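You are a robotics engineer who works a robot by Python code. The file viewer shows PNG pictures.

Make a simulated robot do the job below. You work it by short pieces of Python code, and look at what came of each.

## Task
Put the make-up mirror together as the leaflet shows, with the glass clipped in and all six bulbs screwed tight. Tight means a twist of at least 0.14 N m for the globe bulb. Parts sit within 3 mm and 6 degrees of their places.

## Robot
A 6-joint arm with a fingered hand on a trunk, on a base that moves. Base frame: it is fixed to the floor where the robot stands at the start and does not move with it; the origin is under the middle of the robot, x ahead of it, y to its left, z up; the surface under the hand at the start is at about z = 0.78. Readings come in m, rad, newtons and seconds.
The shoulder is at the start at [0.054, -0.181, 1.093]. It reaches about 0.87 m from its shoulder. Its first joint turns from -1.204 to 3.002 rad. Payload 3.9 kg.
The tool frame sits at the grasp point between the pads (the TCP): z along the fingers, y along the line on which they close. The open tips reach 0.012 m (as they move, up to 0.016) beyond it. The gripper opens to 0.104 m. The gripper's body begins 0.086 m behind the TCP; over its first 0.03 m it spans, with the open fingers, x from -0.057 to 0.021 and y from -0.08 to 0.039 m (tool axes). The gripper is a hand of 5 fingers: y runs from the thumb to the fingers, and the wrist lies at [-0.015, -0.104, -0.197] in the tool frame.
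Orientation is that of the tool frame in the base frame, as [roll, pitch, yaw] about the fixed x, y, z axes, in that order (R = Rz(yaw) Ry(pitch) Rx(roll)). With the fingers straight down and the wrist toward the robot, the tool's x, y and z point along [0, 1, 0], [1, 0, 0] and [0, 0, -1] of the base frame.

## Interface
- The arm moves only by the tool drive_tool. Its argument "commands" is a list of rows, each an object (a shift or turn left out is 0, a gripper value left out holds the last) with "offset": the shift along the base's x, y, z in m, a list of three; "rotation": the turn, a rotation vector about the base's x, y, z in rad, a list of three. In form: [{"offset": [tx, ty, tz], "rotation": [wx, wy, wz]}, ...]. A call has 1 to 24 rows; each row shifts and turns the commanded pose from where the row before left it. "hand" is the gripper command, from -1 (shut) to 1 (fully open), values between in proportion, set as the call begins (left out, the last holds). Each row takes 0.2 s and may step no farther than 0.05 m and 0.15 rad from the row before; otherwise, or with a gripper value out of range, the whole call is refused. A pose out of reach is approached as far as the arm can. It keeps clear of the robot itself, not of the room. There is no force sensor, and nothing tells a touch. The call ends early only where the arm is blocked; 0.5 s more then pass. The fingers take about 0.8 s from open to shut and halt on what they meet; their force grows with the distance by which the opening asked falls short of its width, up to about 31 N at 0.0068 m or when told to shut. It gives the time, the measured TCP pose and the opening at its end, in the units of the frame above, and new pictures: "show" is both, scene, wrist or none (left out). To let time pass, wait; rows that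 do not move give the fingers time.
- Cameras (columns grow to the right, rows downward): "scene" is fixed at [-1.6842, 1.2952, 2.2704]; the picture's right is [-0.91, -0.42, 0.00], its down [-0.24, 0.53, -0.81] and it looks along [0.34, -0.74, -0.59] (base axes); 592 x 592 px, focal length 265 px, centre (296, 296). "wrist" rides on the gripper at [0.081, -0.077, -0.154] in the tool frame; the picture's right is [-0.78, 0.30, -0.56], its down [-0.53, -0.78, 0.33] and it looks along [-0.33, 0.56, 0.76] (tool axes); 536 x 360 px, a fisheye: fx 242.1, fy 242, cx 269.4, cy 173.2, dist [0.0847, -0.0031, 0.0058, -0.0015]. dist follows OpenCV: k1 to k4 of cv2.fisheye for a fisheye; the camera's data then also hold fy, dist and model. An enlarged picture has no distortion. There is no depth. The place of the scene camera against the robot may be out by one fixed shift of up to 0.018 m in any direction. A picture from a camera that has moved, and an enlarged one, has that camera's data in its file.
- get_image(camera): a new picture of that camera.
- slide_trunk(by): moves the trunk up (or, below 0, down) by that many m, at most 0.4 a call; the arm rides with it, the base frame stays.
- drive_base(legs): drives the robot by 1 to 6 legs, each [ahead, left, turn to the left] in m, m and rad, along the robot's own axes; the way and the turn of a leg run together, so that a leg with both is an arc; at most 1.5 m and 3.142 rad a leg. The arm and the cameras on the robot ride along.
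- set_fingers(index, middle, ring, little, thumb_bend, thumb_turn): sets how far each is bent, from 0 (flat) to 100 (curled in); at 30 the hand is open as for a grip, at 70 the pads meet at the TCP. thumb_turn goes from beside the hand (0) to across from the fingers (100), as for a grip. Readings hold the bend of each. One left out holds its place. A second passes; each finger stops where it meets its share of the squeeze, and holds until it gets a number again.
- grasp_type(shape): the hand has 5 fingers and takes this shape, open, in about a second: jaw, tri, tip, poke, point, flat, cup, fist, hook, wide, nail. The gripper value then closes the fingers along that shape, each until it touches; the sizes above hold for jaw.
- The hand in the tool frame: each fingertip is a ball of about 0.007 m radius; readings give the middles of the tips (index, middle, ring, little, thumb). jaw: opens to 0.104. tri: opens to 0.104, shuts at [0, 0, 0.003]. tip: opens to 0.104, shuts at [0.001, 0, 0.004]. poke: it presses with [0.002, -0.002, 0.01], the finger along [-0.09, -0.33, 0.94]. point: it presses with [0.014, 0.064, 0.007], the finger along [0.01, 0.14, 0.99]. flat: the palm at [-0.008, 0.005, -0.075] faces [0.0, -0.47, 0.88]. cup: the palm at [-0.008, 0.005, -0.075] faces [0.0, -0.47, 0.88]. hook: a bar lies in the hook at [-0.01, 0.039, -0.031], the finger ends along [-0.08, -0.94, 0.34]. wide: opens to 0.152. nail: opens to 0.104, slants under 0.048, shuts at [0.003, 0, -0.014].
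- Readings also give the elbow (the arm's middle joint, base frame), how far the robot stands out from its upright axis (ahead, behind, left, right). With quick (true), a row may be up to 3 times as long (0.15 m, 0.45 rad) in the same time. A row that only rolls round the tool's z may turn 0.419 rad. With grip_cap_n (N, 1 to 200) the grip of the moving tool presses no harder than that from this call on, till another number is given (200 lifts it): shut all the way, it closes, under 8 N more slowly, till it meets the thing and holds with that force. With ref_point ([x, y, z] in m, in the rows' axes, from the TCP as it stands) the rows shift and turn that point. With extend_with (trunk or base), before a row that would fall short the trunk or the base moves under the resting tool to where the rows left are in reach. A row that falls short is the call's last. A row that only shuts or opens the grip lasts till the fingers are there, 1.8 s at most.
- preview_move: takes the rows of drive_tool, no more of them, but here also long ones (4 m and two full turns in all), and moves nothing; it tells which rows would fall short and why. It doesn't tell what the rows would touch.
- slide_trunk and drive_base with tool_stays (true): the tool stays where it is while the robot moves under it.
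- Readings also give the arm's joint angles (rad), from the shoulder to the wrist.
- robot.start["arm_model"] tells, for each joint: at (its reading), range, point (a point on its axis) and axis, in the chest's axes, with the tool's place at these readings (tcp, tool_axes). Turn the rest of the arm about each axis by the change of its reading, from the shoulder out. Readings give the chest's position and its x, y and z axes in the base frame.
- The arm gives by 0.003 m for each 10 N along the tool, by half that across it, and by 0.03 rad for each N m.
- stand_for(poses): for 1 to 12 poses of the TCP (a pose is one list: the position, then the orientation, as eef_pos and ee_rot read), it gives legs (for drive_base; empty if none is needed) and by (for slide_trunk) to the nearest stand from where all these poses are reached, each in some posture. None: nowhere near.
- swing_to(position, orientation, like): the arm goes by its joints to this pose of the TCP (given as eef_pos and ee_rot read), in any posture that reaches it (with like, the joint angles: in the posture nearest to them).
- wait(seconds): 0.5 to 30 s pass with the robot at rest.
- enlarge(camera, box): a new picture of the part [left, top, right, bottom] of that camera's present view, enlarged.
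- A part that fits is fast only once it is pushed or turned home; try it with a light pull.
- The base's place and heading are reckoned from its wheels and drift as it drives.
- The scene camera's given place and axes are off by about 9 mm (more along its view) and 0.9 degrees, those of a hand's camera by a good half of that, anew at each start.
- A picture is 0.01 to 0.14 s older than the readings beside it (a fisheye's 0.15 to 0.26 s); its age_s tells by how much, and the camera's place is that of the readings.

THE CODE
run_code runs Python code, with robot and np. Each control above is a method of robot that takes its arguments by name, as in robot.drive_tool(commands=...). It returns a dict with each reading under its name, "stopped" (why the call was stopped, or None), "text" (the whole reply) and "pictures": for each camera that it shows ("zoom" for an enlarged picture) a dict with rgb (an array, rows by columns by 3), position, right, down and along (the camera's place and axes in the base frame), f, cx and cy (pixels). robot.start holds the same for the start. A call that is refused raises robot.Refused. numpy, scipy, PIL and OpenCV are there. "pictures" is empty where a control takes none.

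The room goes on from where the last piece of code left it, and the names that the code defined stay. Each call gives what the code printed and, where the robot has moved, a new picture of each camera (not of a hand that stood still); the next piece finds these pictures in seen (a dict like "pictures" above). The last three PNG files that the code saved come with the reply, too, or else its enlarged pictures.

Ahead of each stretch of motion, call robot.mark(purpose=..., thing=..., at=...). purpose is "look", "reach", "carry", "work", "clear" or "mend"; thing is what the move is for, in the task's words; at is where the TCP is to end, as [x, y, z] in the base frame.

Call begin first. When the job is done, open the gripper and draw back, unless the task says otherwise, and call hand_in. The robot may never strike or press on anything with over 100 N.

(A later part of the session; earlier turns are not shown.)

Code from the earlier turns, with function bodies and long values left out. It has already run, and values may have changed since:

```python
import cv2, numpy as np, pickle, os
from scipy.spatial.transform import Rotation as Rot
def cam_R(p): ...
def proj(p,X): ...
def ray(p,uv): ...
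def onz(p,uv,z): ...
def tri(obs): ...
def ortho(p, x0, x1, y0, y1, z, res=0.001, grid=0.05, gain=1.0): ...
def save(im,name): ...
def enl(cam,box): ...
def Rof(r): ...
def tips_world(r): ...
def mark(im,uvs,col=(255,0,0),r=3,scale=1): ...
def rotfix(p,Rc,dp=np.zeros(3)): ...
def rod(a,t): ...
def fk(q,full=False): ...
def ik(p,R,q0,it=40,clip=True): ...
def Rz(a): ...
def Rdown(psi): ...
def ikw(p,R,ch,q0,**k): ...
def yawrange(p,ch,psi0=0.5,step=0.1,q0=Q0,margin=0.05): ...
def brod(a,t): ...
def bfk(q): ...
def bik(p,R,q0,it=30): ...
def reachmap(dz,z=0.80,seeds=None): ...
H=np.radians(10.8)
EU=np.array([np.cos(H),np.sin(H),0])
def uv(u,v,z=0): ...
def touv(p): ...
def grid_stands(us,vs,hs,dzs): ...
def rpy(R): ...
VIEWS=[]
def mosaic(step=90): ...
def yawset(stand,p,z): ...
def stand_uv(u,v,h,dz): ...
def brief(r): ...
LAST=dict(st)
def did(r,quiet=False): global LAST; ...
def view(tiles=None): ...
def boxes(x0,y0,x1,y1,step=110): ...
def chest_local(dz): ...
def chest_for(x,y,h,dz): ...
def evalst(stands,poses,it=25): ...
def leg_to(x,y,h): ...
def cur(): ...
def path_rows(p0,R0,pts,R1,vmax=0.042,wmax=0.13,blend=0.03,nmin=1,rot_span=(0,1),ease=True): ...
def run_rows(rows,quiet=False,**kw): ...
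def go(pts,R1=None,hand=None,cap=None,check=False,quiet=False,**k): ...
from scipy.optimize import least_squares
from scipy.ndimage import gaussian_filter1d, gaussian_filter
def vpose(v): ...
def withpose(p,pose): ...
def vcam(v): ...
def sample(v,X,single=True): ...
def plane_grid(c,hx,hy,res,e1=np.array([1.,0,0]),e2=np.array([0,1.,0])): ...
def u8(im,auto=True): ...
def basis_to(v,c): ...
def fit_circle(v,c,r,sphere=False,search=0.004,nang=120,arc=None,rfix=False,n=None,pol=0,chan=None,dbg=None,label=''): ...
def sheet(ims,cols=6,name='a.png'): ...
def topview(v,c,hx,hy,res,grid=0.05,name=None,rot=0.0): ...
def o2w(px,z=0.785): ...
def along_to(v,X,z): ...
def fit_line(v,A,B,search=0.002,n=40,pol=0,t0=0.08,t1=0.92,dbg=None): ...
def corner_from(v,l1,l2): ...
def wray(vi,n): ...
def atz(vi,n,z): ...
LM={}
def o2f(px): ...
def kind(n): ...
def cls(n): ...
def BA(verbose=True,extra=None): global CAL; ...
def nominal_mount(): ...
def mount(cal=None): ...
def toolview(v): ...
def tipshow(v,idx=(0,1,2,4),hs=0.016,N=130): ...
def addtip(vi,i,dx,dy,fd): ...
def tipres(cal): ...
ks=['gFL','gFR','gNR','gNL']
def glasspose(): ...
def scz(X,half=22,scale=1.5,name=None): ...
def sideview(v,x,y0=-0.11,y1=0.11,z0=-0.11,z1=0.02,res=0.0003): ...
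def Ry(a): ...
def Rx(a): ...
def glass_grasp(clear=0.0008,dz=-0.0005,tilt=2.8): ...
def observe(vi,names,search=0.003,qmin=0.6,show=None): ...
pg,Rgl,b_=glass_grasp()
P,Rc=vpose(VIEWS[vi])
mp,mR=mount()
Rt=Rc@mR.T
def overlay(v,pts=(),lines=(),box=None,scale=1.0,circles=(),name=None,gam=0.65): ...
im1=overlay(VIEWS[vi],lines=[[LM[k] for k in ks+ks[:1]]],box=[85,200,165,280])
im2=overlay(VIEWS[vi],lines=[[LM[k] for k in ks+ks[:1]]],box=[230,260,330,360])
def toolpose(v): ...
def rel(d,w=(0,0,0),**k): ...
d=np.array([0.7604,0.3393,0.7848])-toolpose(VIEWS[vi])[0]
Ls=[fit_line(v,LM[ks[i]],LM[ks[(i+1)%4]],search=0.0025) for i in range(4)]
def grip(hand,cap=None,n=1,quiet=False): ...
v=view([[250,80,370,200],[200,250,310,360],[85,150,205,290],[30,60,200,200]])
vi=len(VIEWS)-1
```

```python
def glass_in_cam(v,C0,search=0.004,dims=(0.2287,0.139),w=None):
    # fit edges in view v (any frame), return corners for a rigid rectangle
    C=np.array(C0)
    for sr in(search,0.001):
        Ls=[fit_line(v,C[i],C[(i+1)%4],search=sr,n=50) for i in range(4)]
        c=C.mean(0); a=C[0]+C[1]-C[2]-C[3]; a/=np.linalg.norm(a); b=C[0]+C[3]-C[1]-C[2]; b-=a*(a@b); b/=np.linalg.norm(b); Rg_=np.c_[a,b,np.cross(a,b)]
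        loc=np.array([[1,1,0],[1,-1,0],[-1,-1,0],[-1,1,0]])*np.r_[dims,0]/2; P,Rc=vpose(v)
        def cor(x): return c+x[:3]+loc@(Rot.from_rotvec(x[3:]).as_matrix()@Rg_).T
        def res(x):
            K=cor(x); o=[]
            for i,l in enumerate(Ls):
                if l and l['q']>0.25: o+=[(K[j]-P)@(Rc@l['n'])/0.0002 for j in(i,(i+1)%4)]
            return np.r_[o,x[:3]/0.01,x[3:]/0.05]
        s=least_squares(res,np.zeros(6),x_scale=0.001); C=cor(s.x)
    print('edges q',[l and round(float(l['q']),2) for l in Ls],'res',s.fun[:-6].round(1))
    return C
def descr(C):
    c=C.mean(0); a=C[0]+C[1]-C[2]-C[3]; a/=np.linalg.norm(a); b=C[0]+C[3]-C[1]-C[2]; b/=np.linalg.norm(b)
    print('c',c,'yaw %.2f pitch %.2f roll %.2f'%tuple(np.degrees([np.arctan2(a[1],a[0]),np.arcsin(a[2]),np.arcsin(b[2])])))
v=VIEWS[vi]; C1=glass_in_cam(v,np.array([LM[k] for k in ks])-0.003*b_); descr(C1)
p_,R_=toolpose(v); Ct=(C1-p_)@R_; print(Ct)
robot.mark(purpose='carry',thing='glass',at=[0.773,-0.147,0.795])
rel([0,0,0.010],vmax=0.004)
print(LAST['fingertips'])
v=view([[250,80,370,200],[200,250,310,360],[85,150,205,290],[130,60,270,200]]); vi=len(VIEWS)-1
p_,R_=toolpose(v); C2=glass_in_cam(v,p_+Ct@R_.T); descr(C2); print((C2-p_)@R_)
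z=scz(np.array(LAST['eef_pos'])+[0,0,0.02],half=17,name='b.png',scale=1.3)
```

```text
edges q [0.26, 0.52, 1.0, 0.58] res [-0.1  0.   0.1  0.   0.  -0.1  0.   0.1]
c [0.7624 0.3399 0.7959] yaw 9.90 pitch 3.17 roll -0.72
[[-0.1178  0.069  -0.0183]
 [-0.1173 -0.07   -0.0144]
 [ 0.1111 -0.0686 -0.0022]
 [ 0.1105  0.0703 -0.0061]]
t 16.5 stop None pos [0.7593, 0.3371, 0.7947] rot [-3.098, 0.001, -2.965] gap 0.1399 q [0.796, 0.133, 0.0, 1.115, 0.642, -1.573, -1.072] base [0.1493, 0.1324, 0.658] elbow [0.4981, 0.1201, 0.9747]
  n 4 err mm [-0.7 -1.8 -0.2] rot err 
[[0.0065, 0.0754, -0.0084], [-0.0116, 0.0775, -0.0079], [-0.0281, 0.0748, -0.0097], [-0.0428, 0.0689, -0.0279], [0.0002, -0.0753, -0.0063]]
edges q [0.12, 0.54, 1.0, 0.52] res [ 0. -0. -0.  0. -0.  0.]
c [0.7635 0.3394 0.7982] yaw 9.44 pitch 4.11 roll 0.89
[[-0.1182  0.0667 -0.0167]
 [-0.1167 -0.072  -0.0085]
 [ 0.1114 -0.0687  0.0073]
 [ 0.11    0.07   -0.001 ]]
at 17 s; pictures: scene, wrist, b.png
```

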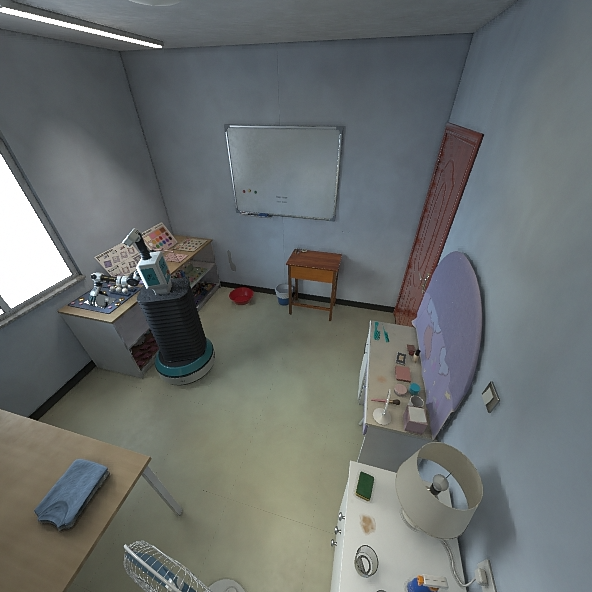

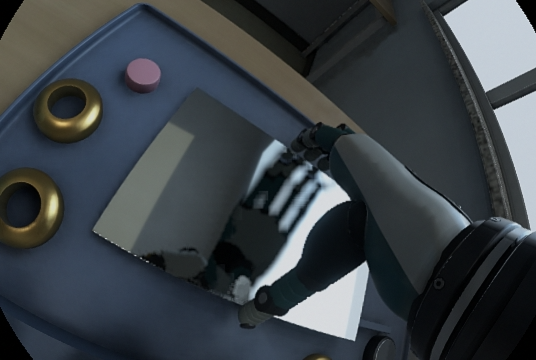

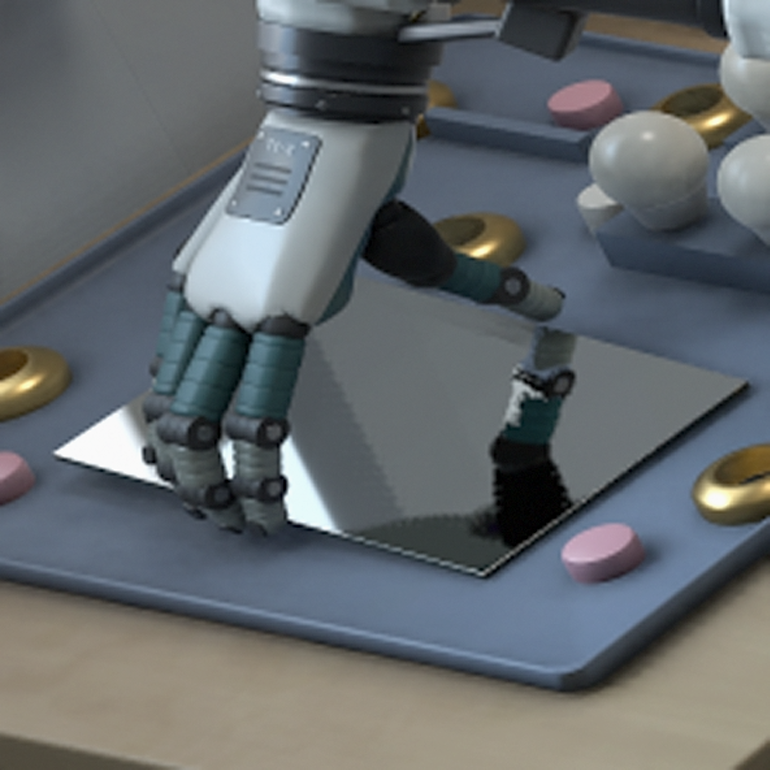

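```python
robot.mark(purpose='mend',thing='glass',at=list(LAST['eef_pos']))
r=grip(1.0,cap=200,n=2)
r=did(robot.set_fingers(thumb_bend=0)); print(r['fingertips'],r['bend'])
v=view([[250,80,370,200],[200,230,330,360],[85,150,205,290],[130,60,270,200],[280,260,380,360]]); vi=len(VIEWS)-1
C3=glass_in_cam(v,C1); descr(C3)
t=np.array(r['fingertips'])
sheet([u8(v['tiles'][1]['rgb'].astype(float)**0.65*7)],name='a.png')
z=scz(np.array(LAST['eef_pos'])+[0,0,0.02],half=17,name='b.png',scale=1.3)
```

```text
t 17.8 stop None pos [0.7593, 0.3372, 0.7947] rot [-3.098, 0.001, -2.965] gap 0.152 q [0.796, 0.133, 0.0, 1.115, 0.642, -1.573, -1.072] base [0.1493, 0.1324, 0.658] elbow [0.4981, 0.1201, 0.9747]
  tips [[0.006, 0.0823, -0.0142], [-0.0104, 0.0829, -0.0126], [-0.0286, 0.0837, -0.0172], [-0.045, 0.0762, -0.0363], [0.0005, -0.0835, -0.015]] [14.0, 16.0, 13.0, 0.0, 0.0, 100.0]
t 18.7 stop None pos [0.7593, 0.3374, 0.7948] rot [-3.098, 0.001, -2.965] gap 0.1445 q [0.796, 0.133, 0.0, 1.114, 0.642, -1.573, -1.072] base [0.1493, 0.1324, 0.658] elbow [0.4981, 0.1201, 0.9747]
[[0.006, 0.0823, -0.0142], [-0.0104, 0.0829, -0.0126], [-0.0286, 0.0837, -0.0172], [-0.0452, 0.0779, -0.0361], [-0.0186, -0.075, -0.0087]] [14.0, 16.0, 13.0, 0.0, 7.0, 100.0]
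edges q [0.6, 0.58, 1.0, 0.76] res [ 0.2  0.1  0.1 -0.4 -0.5  0.8 -0.1 -0.4]
c [0.7631 0.3389 0.7942] yaw 9.40 pitch 3.82 roll 0.01
at 19 s; pictures: scene, wrist, a.png, b.png
```

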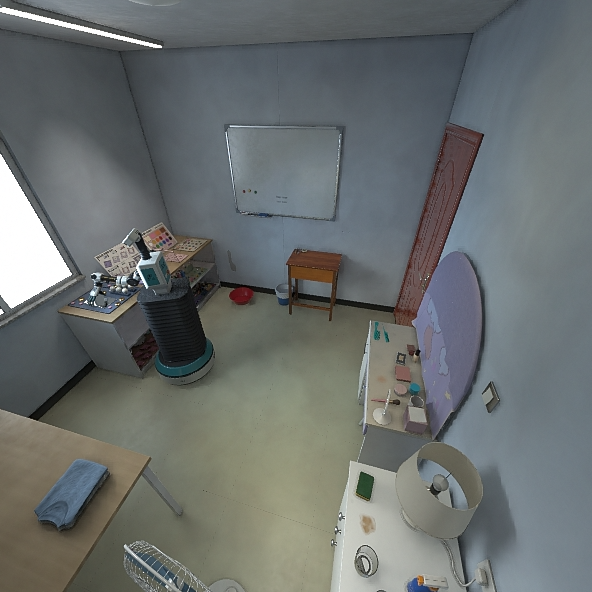

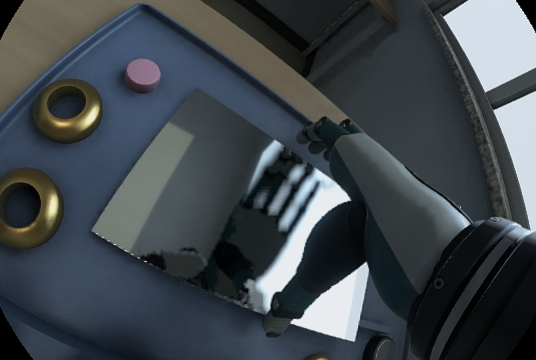

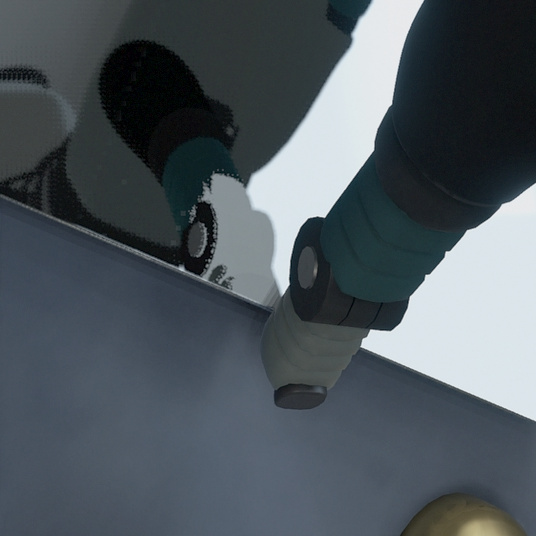

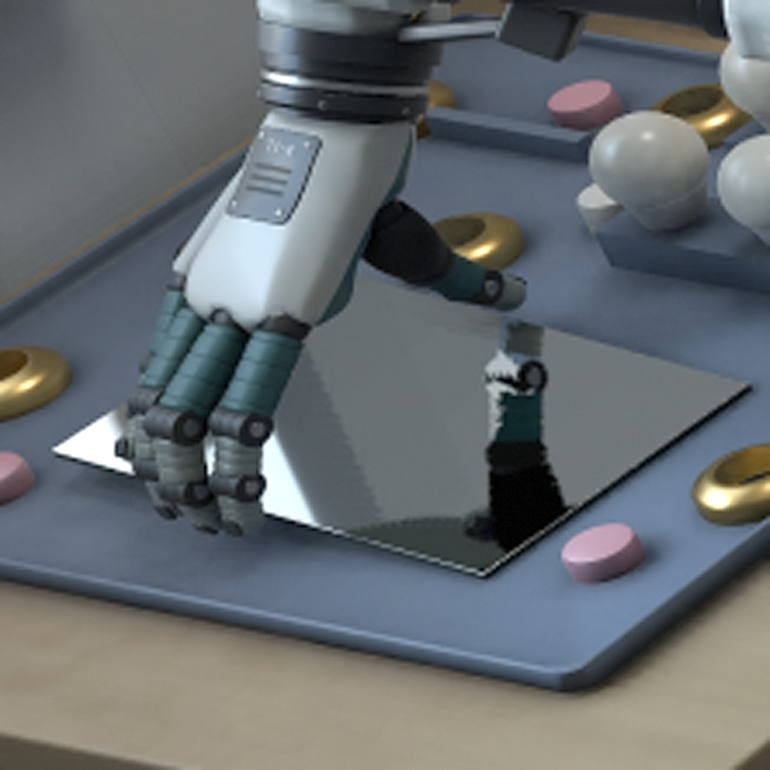

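```python
def scene_fix(z,pts,px):
    d1=ray(z,np.array(px,float)); d2=np.array(pts)-z['position']; d2/=np.linalg.norm(d2,axis=1,keepdims=True)
    zz=rotfix(z,Rot.from_rotvec(np.cross(d1.mean(0),d2.mean(0))).as_matrix()); print('scene res px',(proj(zz,np.array(pts))-px).round(1).tolist()); return zz
zz=scene_fix(z,C3[[2,3,0]],np.array([(750,385),(484,574),(53,450)])/1.3)
v=VIEWS[vi]; p_,R_=toolpose(v); tl=withpose(v['tiles'][1],vpose(v))
X,e=tri([(zz,np.array([492,288])/1.3),(tl,np.array([308,267.]))]); print('thumb pin',(X-p_)@R_,e)
X,e=tri([(zz,np.array([521,283])/1.3),(tl,np.array([300,398.]))]); print('nail',(X-p_)@R_,e)
print('tip',LAST['fingertips'][4])
im=mark(u8(zz['rgb'].astype(float)**0.8*3),proj(zz,p_+np.array(LAST['fingertips'])@R_.T)-0.5,r=0.007*zz['f']/2.95*1.5,scale=1.5); save(im,'a.png')
```

```text
scene res px [[-2.0, -1.5], [2.0, -1.0], [0.0, 2.6]]
thumb pin [-0.0047 -0.0644 -0.0246] [np.float64(0.00018239640175062567), np.float64(0.00018239640175050613)]
nail [-0.0192 -0.0841 -0.0095] [np.float64(0.0017040617615215708), np.float64(0.0017040617615214522)]
tip [-0.0186, -0.075, -0.0087]
at 19 s; pictures: a.png
```

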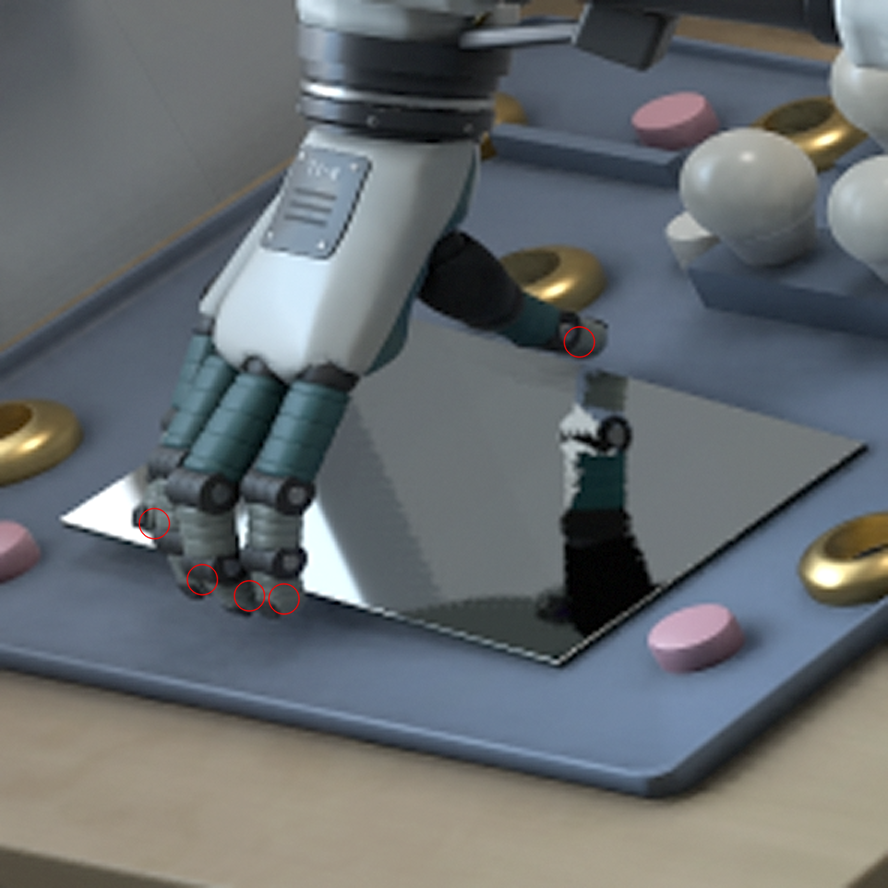

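```python
def gax(C):
    c=C.mean(0); a=C[0]+C[1]-C[2]-C[3]; a/=np.linalg.norm(a); b=C[0]+C[3]-C[1]-C[2]; b/=np.linalg.norm(b); return c,a,b
c_,a_,b_=gax(C3)
# middle fingertip 5 mm on the near side of the glass's middle
ball=c_-a_*0.005+b_*(0.0695+0.007+0.0012)+[0,0,-0.0023]
d=ball-(p_+R_@np.array([-0.0107,0.0828,-0.013])); print(d)
p0=cur()[0]
go([p0+[d[0],d[1],d[2]*0.15],p0+d],np.array([0,0,-0.008]),vmax=0.006,blend=0.004)
print(LAST['fingertips'])
v=view([[250,80,370,200],[220,250,330,360],[85,150,205,290],[130,60,270,200],[280,260,380,360]]); vi=len(VIEWS)-1
C4=glass_in_cam(v,C3); descr(C4); p_,R_=toolpose(v); print((C4-p_)@R_)
sheet([u8(t['rgb'].astype(float)**0.65*7) for t in v['tiles'][:2]],cols=2)
```

```text
[-0.0106 -0.0088 -0.0111]
t 20.0 stop None pos [0.7495, 0.3289, 0.7848] rot [-3.098, 0.001, -2.976] gap 0.1447 q [0.735, 0.14, 0.0, 1.187, 0.651, -1.574, -1.054] base [0.1493, 0.1324, 0.658] elbow [0.4938, 0.1108, 0.9603]
  n 5 err mm [0.7777 0.3118 1.1223] rot err 
[[0.0055, 0.083, -0.0145], [-0.0104, 0.0829, -0.0126], [-0.0286, 0.0837, -0.0172], [-0.0447, 0.0768, -0.0368], [-0.0186, -0.075, -0.0087]]
edges q [0.42, 0.8, 1.0, 0.66] res [-0.3 -0.   0.   0.3  0.4 -0.6  0.1  0.4]
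c [0.7623 0.3379 0.7939] yaw 9.66 pitch 3.49 roll -0.26
[[-0.1288  0.0744 -0.0202]
 [-0.1288 -0.0645 -0.0147]
 [ 0.0994 -0.0641 -0.001 ]
 [ 0.0995  0.0748 -0.0064]]
at 20 s; pictures: scene, wrist, a.png
```

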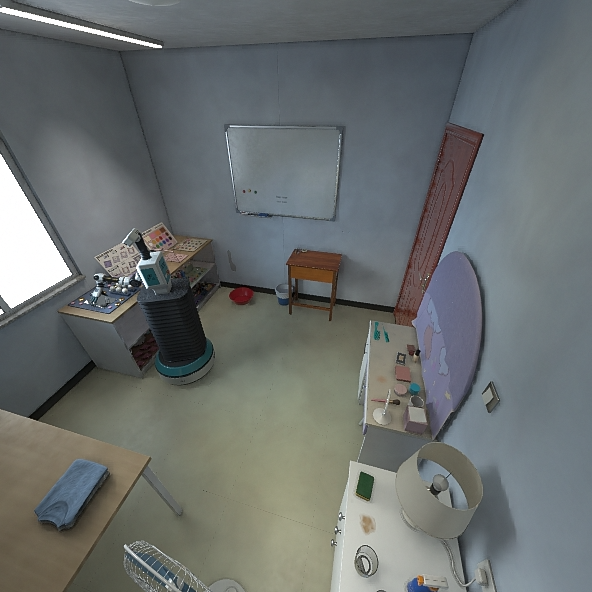

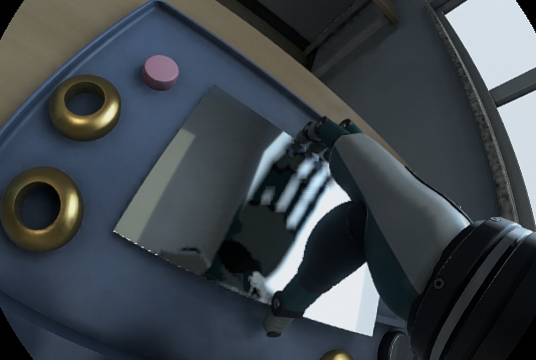

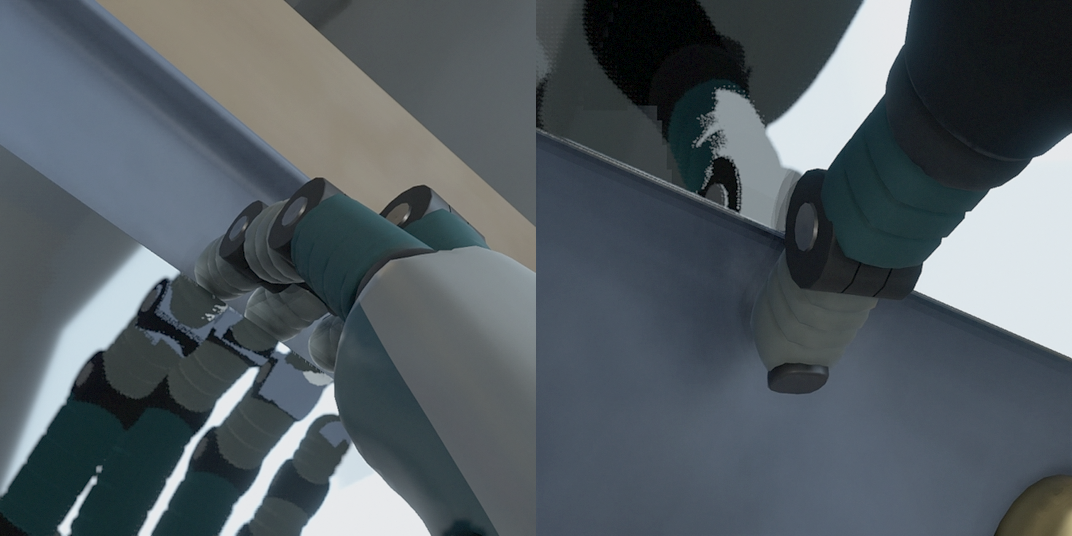

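```python
rel([0,0,-0.0018],cap=26)
r=did(robot.set_fingers(thumb_bend=30)); print(r['fingertips'],r['bend'])
def glass_check(Ct,show=True,search=0.004):
    global vi
    v=view([[250,80,370,200],[220,250,330,360],[85,150,205,290],[130,60,270,200],[280,260,380,360]]); vi=len(VIEWS)-1
    p_,R_=toolpose(v); C=glass_in_cam(v,p_+Ct@R_.T,search=search); descr(C); Ct=(C-p_)@R_; print(Ct)
    if show: sheet([u8(t['rgb'].astype(float)**0.65*7) for t in v['tiles'][:2]],cols=2)
    return C,Ct
Ct=(C4-p_)@R_
C5,Ct=glass_check(Ct)
```

```text
t 20.7 stop None pos [0.7495, 0.3293, 0.7802] rot [-3.101, 0.001, -2.976] gap 0.1447 q [0.735, 0.138, 0.0, 1.18, 0.649, -1.567, -1.058] base [0.1493, 0.1324, 0.658] elbow [0.4914, 0.1104, 0.9598]
  n 1 err mm [ 0.   0.4 -2.8] rot err 
t 21.6 stop None pos [0.7495, 0.3291, 0.7842] rot [-3.082, 0.009, -2.98] gap 0.1401 q [0.738, 0.133, 0.0, 1.182, 0.627, -1.573, -1.052] base [0.1492, 0.1324, 0.658] elbow [0.4922, 0.1113, 0.9606]
[[0.0067, 0.0851, -0.0157], [-0.0115, 0.0862, -0.0133], [-0.0267, 0.0862, -0.0181], [-0.0447, 0.0768, -0.0368], [-0.0243, -0.0674, -0.0083]] [12.0, 14.0, 11.0, 0.0, 3.0, 100.0]
edges q [0.22, 0.4, 0.66, 0.36] res [ 0.  -0.1 -0.1  0.1 -0.  -0. ]
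c [0.7632 0.3395 0.7884] yaw 10.08 pitch 4.10 roll -0.64
[[-0.1271  0.0792 -0.0156]
 [-0.129  -0.0596 -0.0089]
 [ 0.0993 -0.0619  0.0056]
 [ 0.1011  0.0769 -0.0011]]
at 22 s; pictures: scene, wrist, a.png
```

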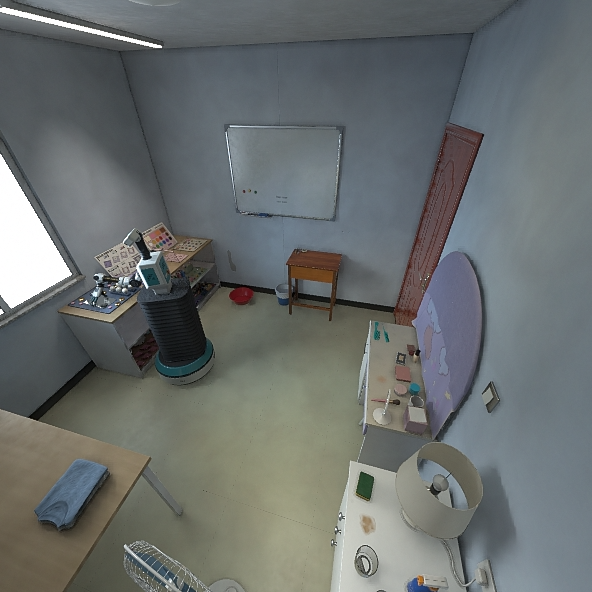

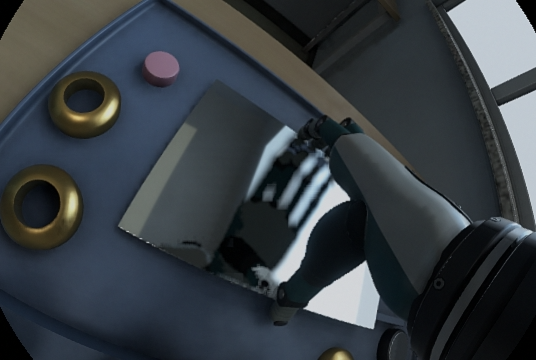

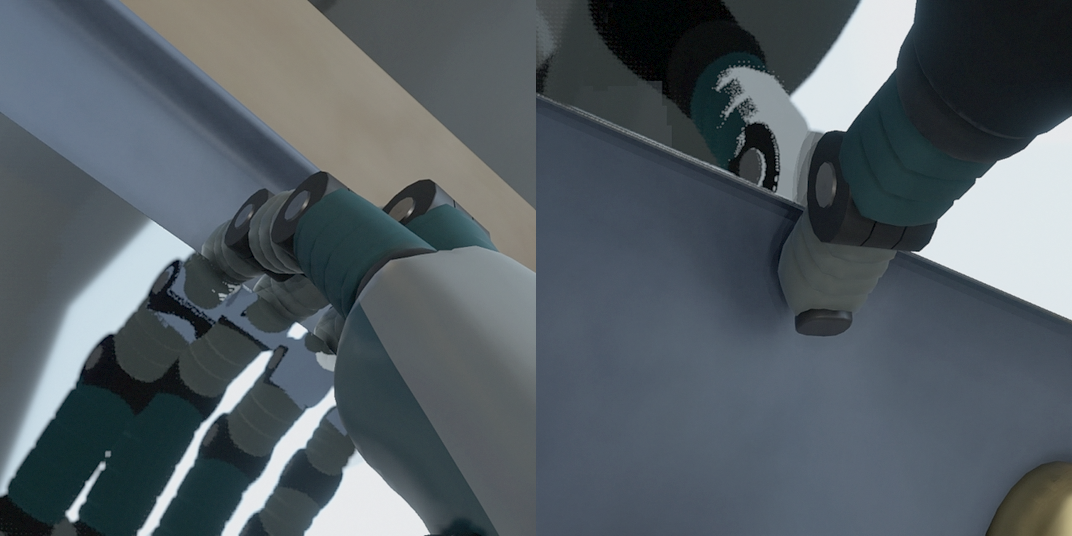

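```python
robot.mark(purpose='carry',thing='glass',at=[0.773,-0.147,0.795])
rel([0,0,0.016],vmax=0.005)
print(LAST['fingertips'],LAST['bend'])
C6,Ct=glass_check(Ct,search=0.005)
z=scz(np.array(LAST['eef_pos'])+[0,0,0.0],half=17,name='b.png',scale=1.3)
```

```text
t 23.1 stop None pos [0.7489, 0.3308, 0.7972] rot [-3.089, 0.003, -2.973] gap 0.1232 q [0.744, 0.136, 0.0, 1.218, 0.641, -1.609, -1.031] base [0.1493, 0.1325, 0.658] elbow [0.4939, 0.1105, 0.9625]
  n 5 err mm [-0.6  1.7 -3. ] rot err 
[[0.0063, 0.0806, -0.0139], [-0.0107, 0.082, -0.0128], [-0.0276, 0.0821, -0.0164], [-0.0447, 0.0768, -0.0368], [-0.0242, -0.0535, -0.0019]] [16.0, 17.0, 14.0, 0.0, 4.0, 100.0]
edges q [0.3, 0.8, 1.0, 0.52] res [ 1.2 -0.  -1.2 -0.   0.1  0.6 -0.1 -1.4]
c [0.7628 0.338  0.8027] yaw 10.25 pitch 3.45 roll 3.10
[[-0.1283  0.0751 -0.0195]
 [-0.1302 -0.0631 -0.0051]
 [ 0.0981 -0.065   0.008 ]
 [ 0.1001  0.0733 -0.0065]]
at 23 s; pictures: scene, wrist, a.png, b.png
```

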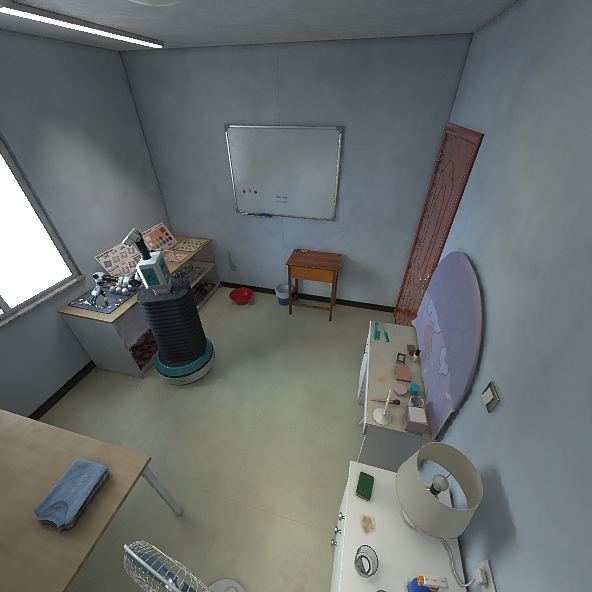

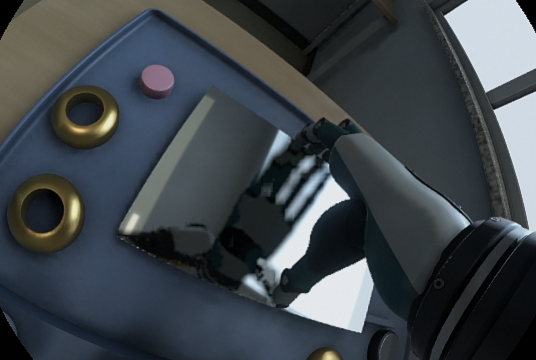

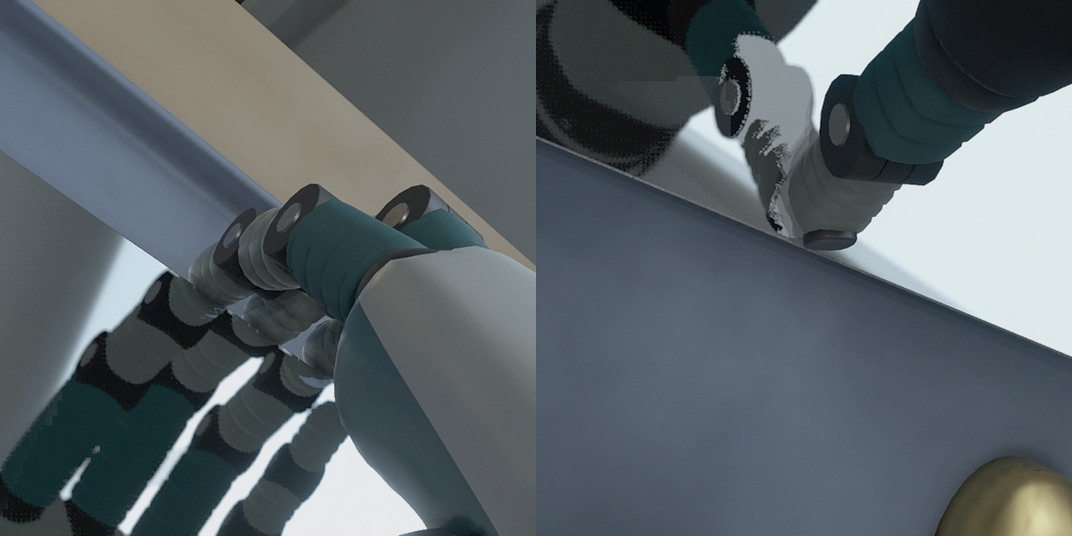

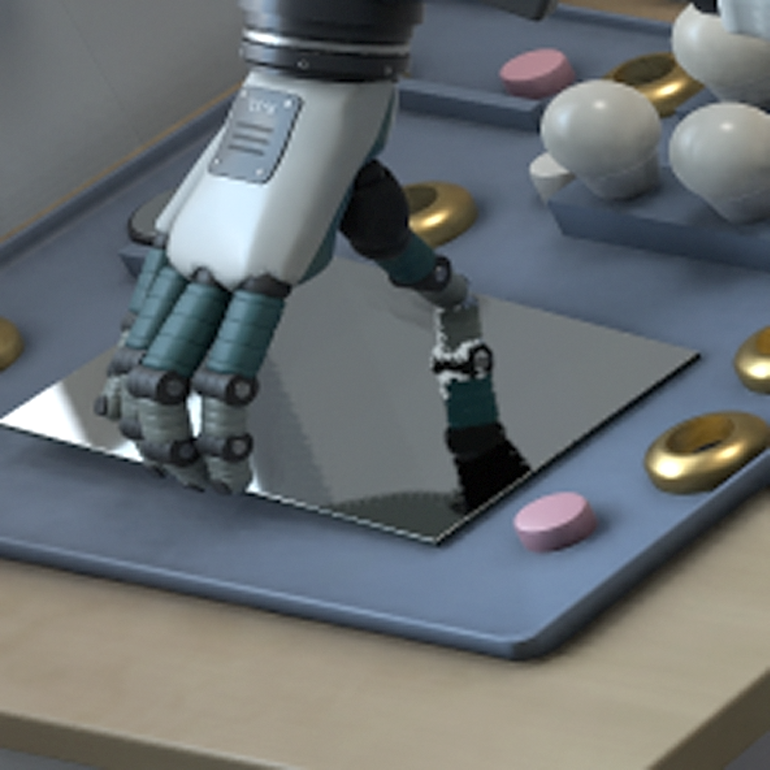

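```python
def pin_solve(v,ti,px,L=0.0236):
    t=withpose(v['tiles'][ti],mount()); d=ray(t,np.array(px,float)); tip=np.array(v['r']['fingertips'][4]); o=t['position']-tip
    b=o@d; disc=b*b-(o@o-L*L); s=-b-np.sqrt(max(0,disc)); X=t['position']+s*d
    print('pin',X,'tip',tip,'slant',np.degrees(np.arctan2(-(tip[1]-X[1]-0.0009),tip[2]-X[2]+0.0014)).round(1))
n=len(VIEWS)
pin_solve(VIEWS[n-3],1,(806-536,228)); pin_solve(VIEWS[n-2],1,(826-536,183)); pin_solve(VIEWS[n-1],1,(840-536,124))
for k in (n-3,n-2,n-1): print(VIEWS[k]['r']['eef_pos'],VIEWS[k]['r']['ee_rot'],toolpose(VIEWS[k])[0])
zz=scz(np.array([0.79,0.40,0.79]),half=14,name='b.png',scale=1.6)
v=VIEWS[-1]; sheet([u8(t['rgb'].astype(float)**0.55*11) for t in (v['tiles'][2],v['tiles'][4])],cols=2)
```

```text
pin [-0.0051 -0.0639 -0.0246] tip [-0.0186 -0.075  -0.0087] slant 34.6
pin [-0.0086 -0.0564 -0.0221] tip [-0.0243 -0.0674 -0.0083] slant 38.3
pin [-0.0103 -0.0464 -0.0196] tip [-0.0242 -0.0535 -0.0019] slant 22.8
[0.7495, 0.3289, 0.7848] [-3.098, 0.001, -2.976] [0.7488 0.3299 0.7835]
[0.7495, 0.3291, 0.7842] [-3.082, 0.009, -2.98] [0.7509 0.3284 0.7838]
[0.7489, 0.3308, 0.7972] [-3.089, 0.003, -2.973] [0.7488 0.3302 0.7971]
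at 23 s; pictures: b.png, a.png
```

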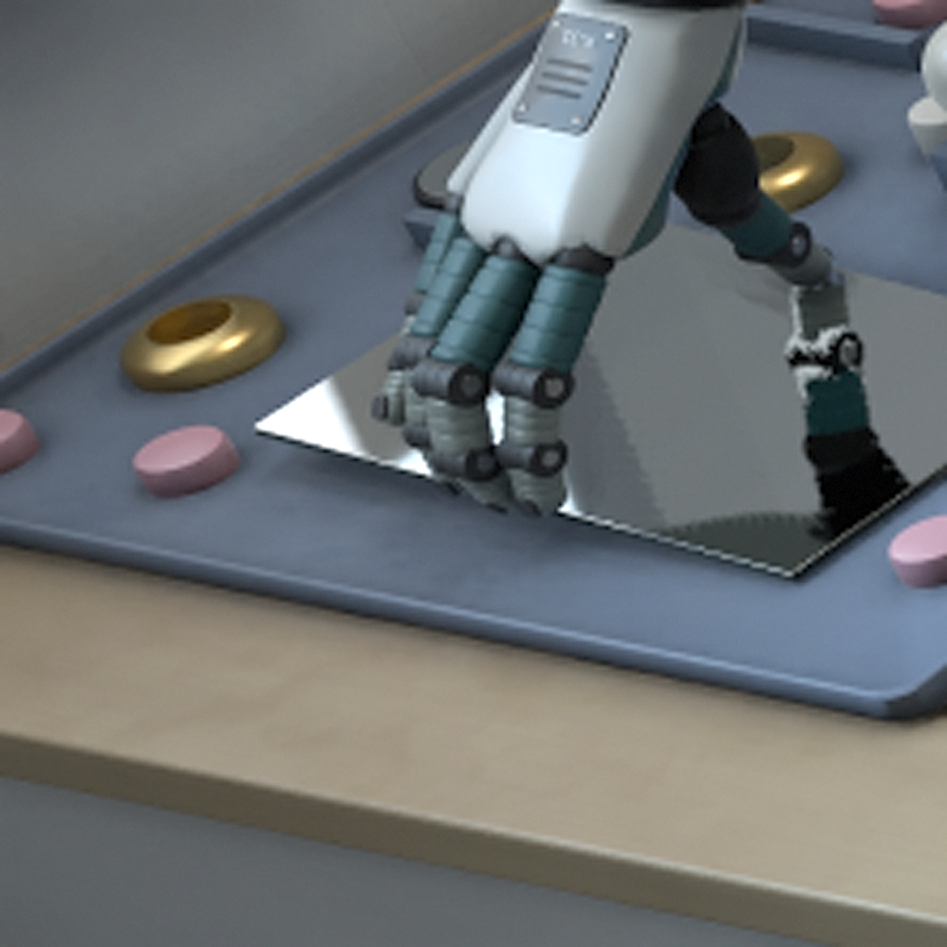

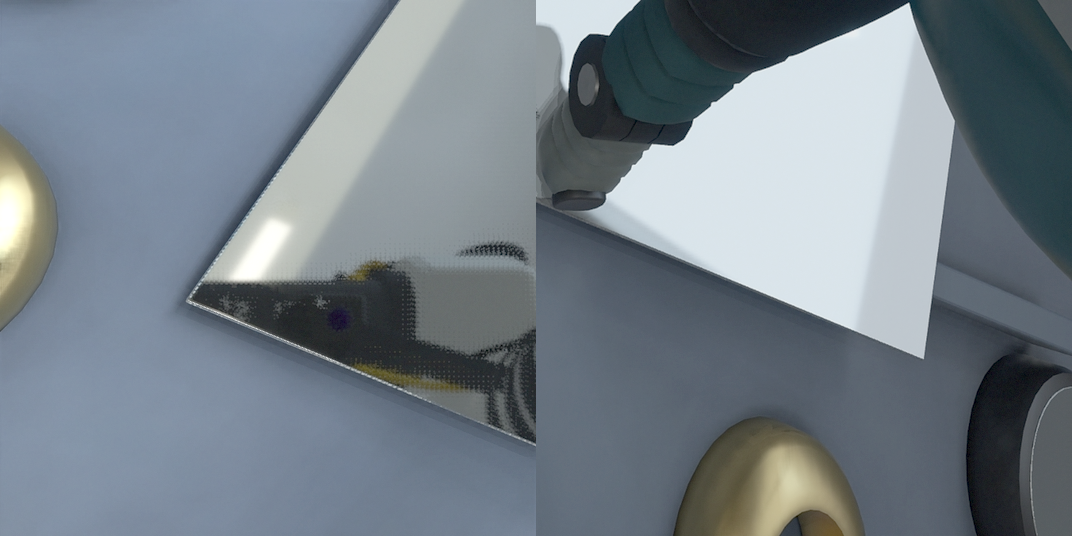

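```python
def depth_scan(v,c,r,zs,arc,dr=0.0,inner=False):
    # edge strength of a horizontal circle as a function of its height
    A=np.linspace(arc[0],arc[1],40); D=np.c_[np.cos(A),np.sin(A),0*A]
    X=np.array([c[0],c[1],0])+r*D[:,None]+zs[None,:,None]*np.array([0,0,1.])
    im=np.sqrt(np.maximum(0,sample(v,X)))*16; g=np.linalg.norm(gaussian_filter1d(im,1.5,axis=1,order=1),axis=2).mean(0)
    from scipy.signal import find_peaks
    pk,_=find_peaks(g,height=g.max()*0.25); return [(round(zs[i],4),round(float(g[i]),2)) for i in pk]
def toward(v,c): d=vpose(v)[0]-c; return np.arctan2(d[1],d[0])
zs=np.arange(0.775,0.803,0.0001)
for vi_,n in [(2,'clipA'),(2,'clipB'),(2,'clipC'),(1,'clipC'),(0,'clipC'),(7,'clipD')]:
    v=VIEWS[vi_]; a=toward(v,LM[n]); print(vi_,n,depth_scan(v,LM[n],0.0131,zs,(a-0.7,a+0.7)))
for vi_,n in [(2,'rA'),(2,'rD'),(4,'rC'),(0,'rC'),(0,'rE'),(1,'rD')]:
    v=VIEWS[vi_]; a=toward(v,LM[n])+np.pi; print(vi_,n,depth_scan(v,LM[n],0.01287,zs,(a-0.5,a+0.5)))
for vi_,n in [(0,'sLf'),(1,'sRm'),(1,'sRn')]:
    v=VIEWS[vi_]; a=toward(v,LM[n]); print(vi_,n,depth_scan(v,LM[n],0.0119,zs+0.02,(a-0.7,a+0.7)))
def uvtop(v,u,vv,z,hu,hv,res,name=None,grid=0.01): return topview(v,uv(u,vv,z),hu,hv,res,grid=grid,name=name,rot=H)
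sheet([uvtop(VIEWS[k],0.88,0.29,0.792,0.06,0.06,0.00025) for k in (2,4,7)],cols=3)
sheet([uvtop(VIEWS[k],0.95,0.12,0.794,0.06,0.06,0.00025) for k in (1,2,4)],cols=3,name='b.png')
```

```text
2 clipA [(np.float64(0.7826), 3.53), (np.float64(0.7947), 5.19)]
2 clipB [(np.float64(0.7777), 1.78), (np.float64(0.7824), 2.69), (np.float64(0.7948), 5.19)]
2 clipC [(np.float64(0.7828), 3.42), (np.float64(0.7947), 7.39)]
1 clipC [(np.float64(0.7829), 3.03), (np.float64(0.7947), 7.03)]
0 clipC [(np.float64(0.7831), 4.78), (np.float64(0.7948), 9.23)]
7 clipD [(np.float64(0.7823), 7.37), (np.float64(0.7948), 15.03)]
2 rA [(np.float64(0.7848), 3.19), (np.float64(0.7975), 6.82), (np.float64(0.799), 3.54)]
2 rD [(np.float64(0.7827), 1.3), (np.float64(0.7834), 1.48), (np.float64(0.7845), 2.11), (np.float64(0.7977), 4.82), (np.float64(0.8026), 1.47)]
4 rC [(np.float64(0.7977), 16.3)]
0 rC [(np.float64(0.778), 16.59), (np.float64(0.7796), 8.19), (np.float64(0.7976), 25.48), (np.float64(0.7985), 11.83)]
0 rE [(np.float64(0.7974), 24.91), (np.float64(0.8018), 9.33)]
1 rD [(np.float64(0.7848), 3.54), (np.float64(0.7963), 3.11), (np.float64(0.7976), 11.55), (np.float64(0.7991), 4.06)]
0 sLf [(np.float64(0.8035), 3.69), (np.float64(0.8211), 9.62)]
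1 sRm [(np.float64(0.8037), 3.49), (np.float64(0.821), 7.12)]
1 sRn [(np.float64(0.8035), 2.61), (np.float64(0.821), 6.88)]
at 23 s; pictures: a.png, b.png
```

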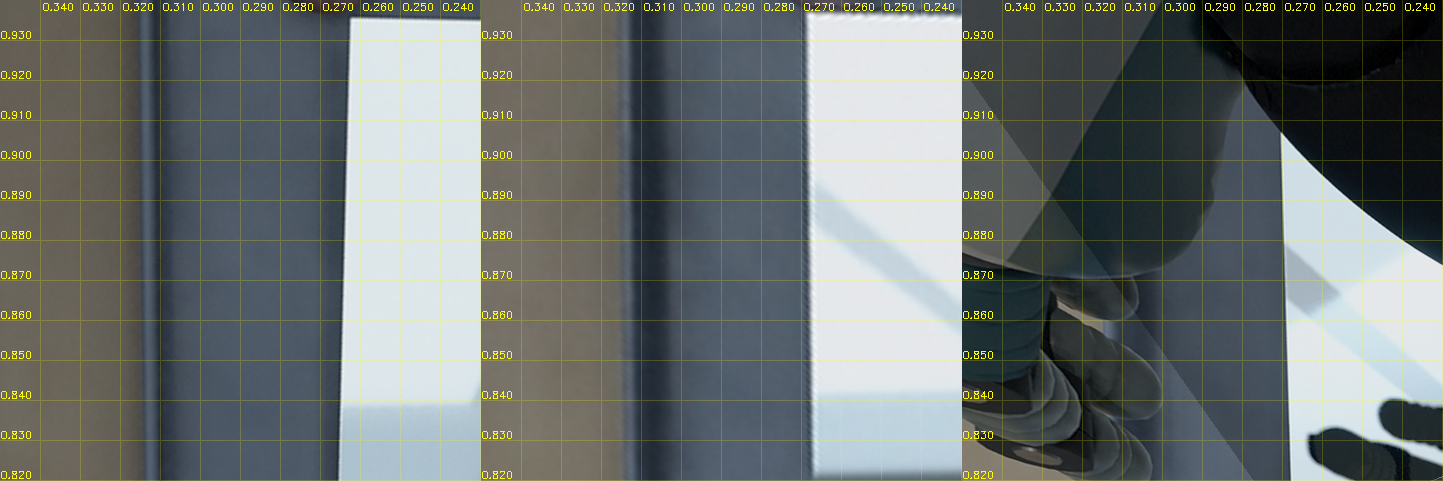

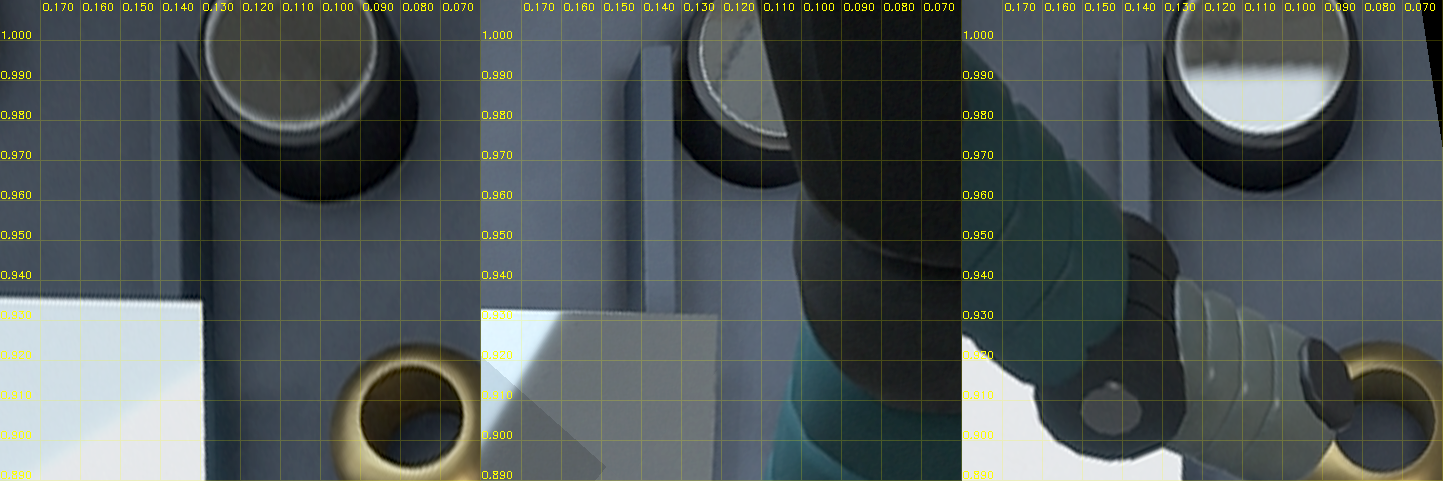

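```python
def about(pt,w,d=(0,0,0),n=3,quiet=False,**kw):
    p0,R0=cur(); w=np.array(w,float); d=np.array(d,float)
    wt=np.minimum(1,np.minimum((np.arange(n)+1)/2.0,(n-np.arange(n))/2.5)); wt/=wt.sum()
    rows=[dict(offset=[float(x) for x in d*a],rotation=[float(x) for x in w*a]) for a in wt]
    return did(robot.drive_tool(commands=rows,ref_point=[float(x) for x in np.array(pt)-p0],**kw),quiet=quiet)
robot.mark(purpose='mend',thing='glass',at=[0.7495,0.3289,0.783])
T=tips_world(LAST); about(T[4],-0.056*EU,n=3,grip_cap_n=9)
r=did(robot.set_fingers(thumb_bend=0)); print(r['fingertips'],r['bend']); print(tips_world(LAST))
C7,Ct=glass_check(Ct,search=0.005)
print([touv(c) for c in C7],[touv(t) for t in tips_world(LAST)])
```

```text
t 24.1 stop None pos [0.7506, 0.3283, 0.7972] rot [-3.044, 0.008, -2.981] gap 0.1152 q [0.759, 0.117, 0.0, 1.197, 0.579, -1.62, -1.03] base [0.1492, 0.1324, 0.658] elbow [0.4886, 0.1211, 0.9645]
t 25.4 stop None pos [0.7508, 0.3294, 0.7937] rot [-3.04, 0.004, -2.98] gap 0.1355 q [0.757, 0.113, 0.0, 1.192, 0.572, -1.618, -1.031] base [0.1493, 0.1325, 0.658] elbow [0.4922, 0.1196, 0.9629]
[[0.0055, 0.0788, -0.0118], [-0.0107, 0.0813, -0.0121], [-0.0276, 0.0821, -0.0164], [-0.0447, 0.0768, -0.0368], [-0.0349, -0.0643, -0.01]] [17.0, 17.0, 14.0, 0.0, 15.0, 100.0]
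[[0.7326 0.4071 0.7974]
 [0.7481 0.4122 0.7975]
 [0.7646 0.4161 0.8018]
 [0.7819 0.4157 0.8227]
 [0.7953 0.2729 0.8103]]
edges q [0.18, 0.62, 1.0, 0.6] res [ 0.  -0.  -0.1  0.1 -0.   0. ]
c [0.7643 0.3417 0.7933] yaw 10.45 pitch 1.52 roll -1.08
[[-0.1278  0.0804 -0.0094]
 [-0.1304 -0.0581  0.0022]
 [ 0.0982 -0.062   0.0072]
 [ 0.1008  0.0765 -0.0044]]
[array([0.9295, 0.2612]), array([0.9286, 0.1222]), array([0.7   , 0.1236]), array([0.7009, 0.2626])] [array([0.7959, 0.2626]), array([0.8121, 0.2647]), array([0.829 , 0.2654]), array([0.8459, 0.2618]), array([0.8324, 0.119 ])]
at 25 s; pictures: scene, wrist, a.png
```

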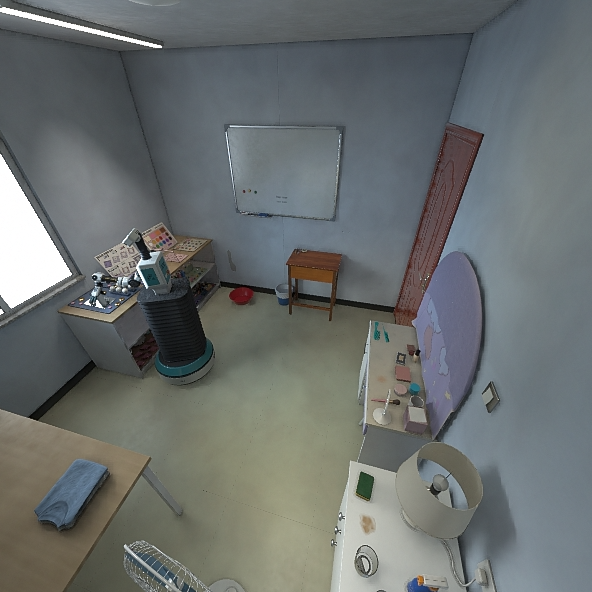

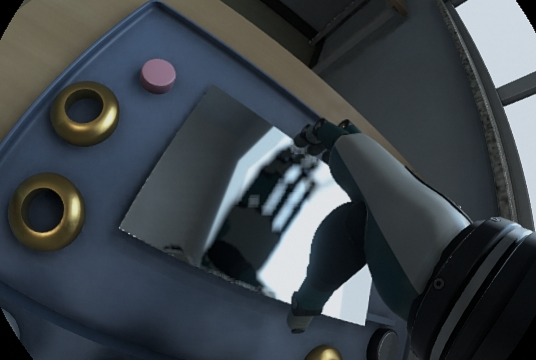

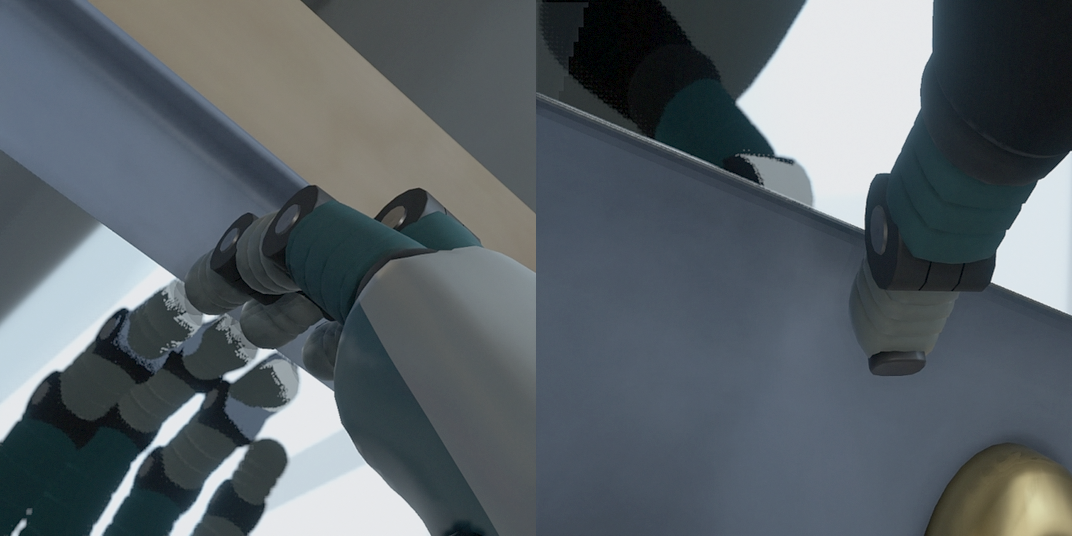

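```python
r=did(robot.grasp_type(shape='wide')); 
r=did(robot.wait(seconds=0.5),quiet=True); print(r['fingertips'])
C8,Ct=glass_check(Ct,search=0.005,show=False)
print(C8); print([touv(c) for c in C8],[touv(t) for t in tips_world(LAST)],tips_world(LAST)[:,2])
z=scz(np.array([0.77,0.34,0.80]),half=17,name='b.png',scale=1.3)
```

```text
t 26.3 stop None pos [0.7509, 0.3294, 0.7937] rot [-3.04, 0.004, -2.98] gap 0.1516 q [0.757, 0.113, 0.0, 1.192, 0.572, -1.618, -1.031] base [0.1493, 0.1324, 0.658] elbow [0.4922, 0.1196, 0.9629]
[[0.0059, 0.0817, -0.0145], [-0.0106, 0.0828, -0.013], [-0.028, 0.0838, -0.0173], [-0.0464, 0.0786, -0.0383], [0.0, -0.083, -0.0151]]
edges q [0.4, 0.82, 1.0, 0.72] res [ 1.  -0.1 -1.2  0.3  0.4  0.1 -0.  -1.2]
c [0.7641 0.344  0.7943] yaw 10.82 pitch 1.87 roll -3.11
[[-0.1275  0.0835 -0.009 ]
 [-0.1308 -0.0553 -0.0023]
 [ 0.0977 -0.0605  0.0043]
 [ 0.101   0.0783 -0.0024]]
[[0.8634 0.4337 0.7943]
 [0.8893 0.2973 0.8018]
 [0.6647 0.2544 0.7943]
 [0.6389 0.3908 0.7868]]
[array([0.9294, 0.2642]), array([0.9292, 0.1254]), array([0.7006, 0.1253]), array([0.7008, 0.2641])] [array([0.7956, 0.2657]), array([0.8122, 0.2662]), array([0.8296, 0.2672]), array([0.8478, 0.2637]), array([0.797 , 0.1019])] [0.7998 0.7983 0.8025 0.824  0.8171]
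at 27 s; pictures: scene, wrist, b.png
```

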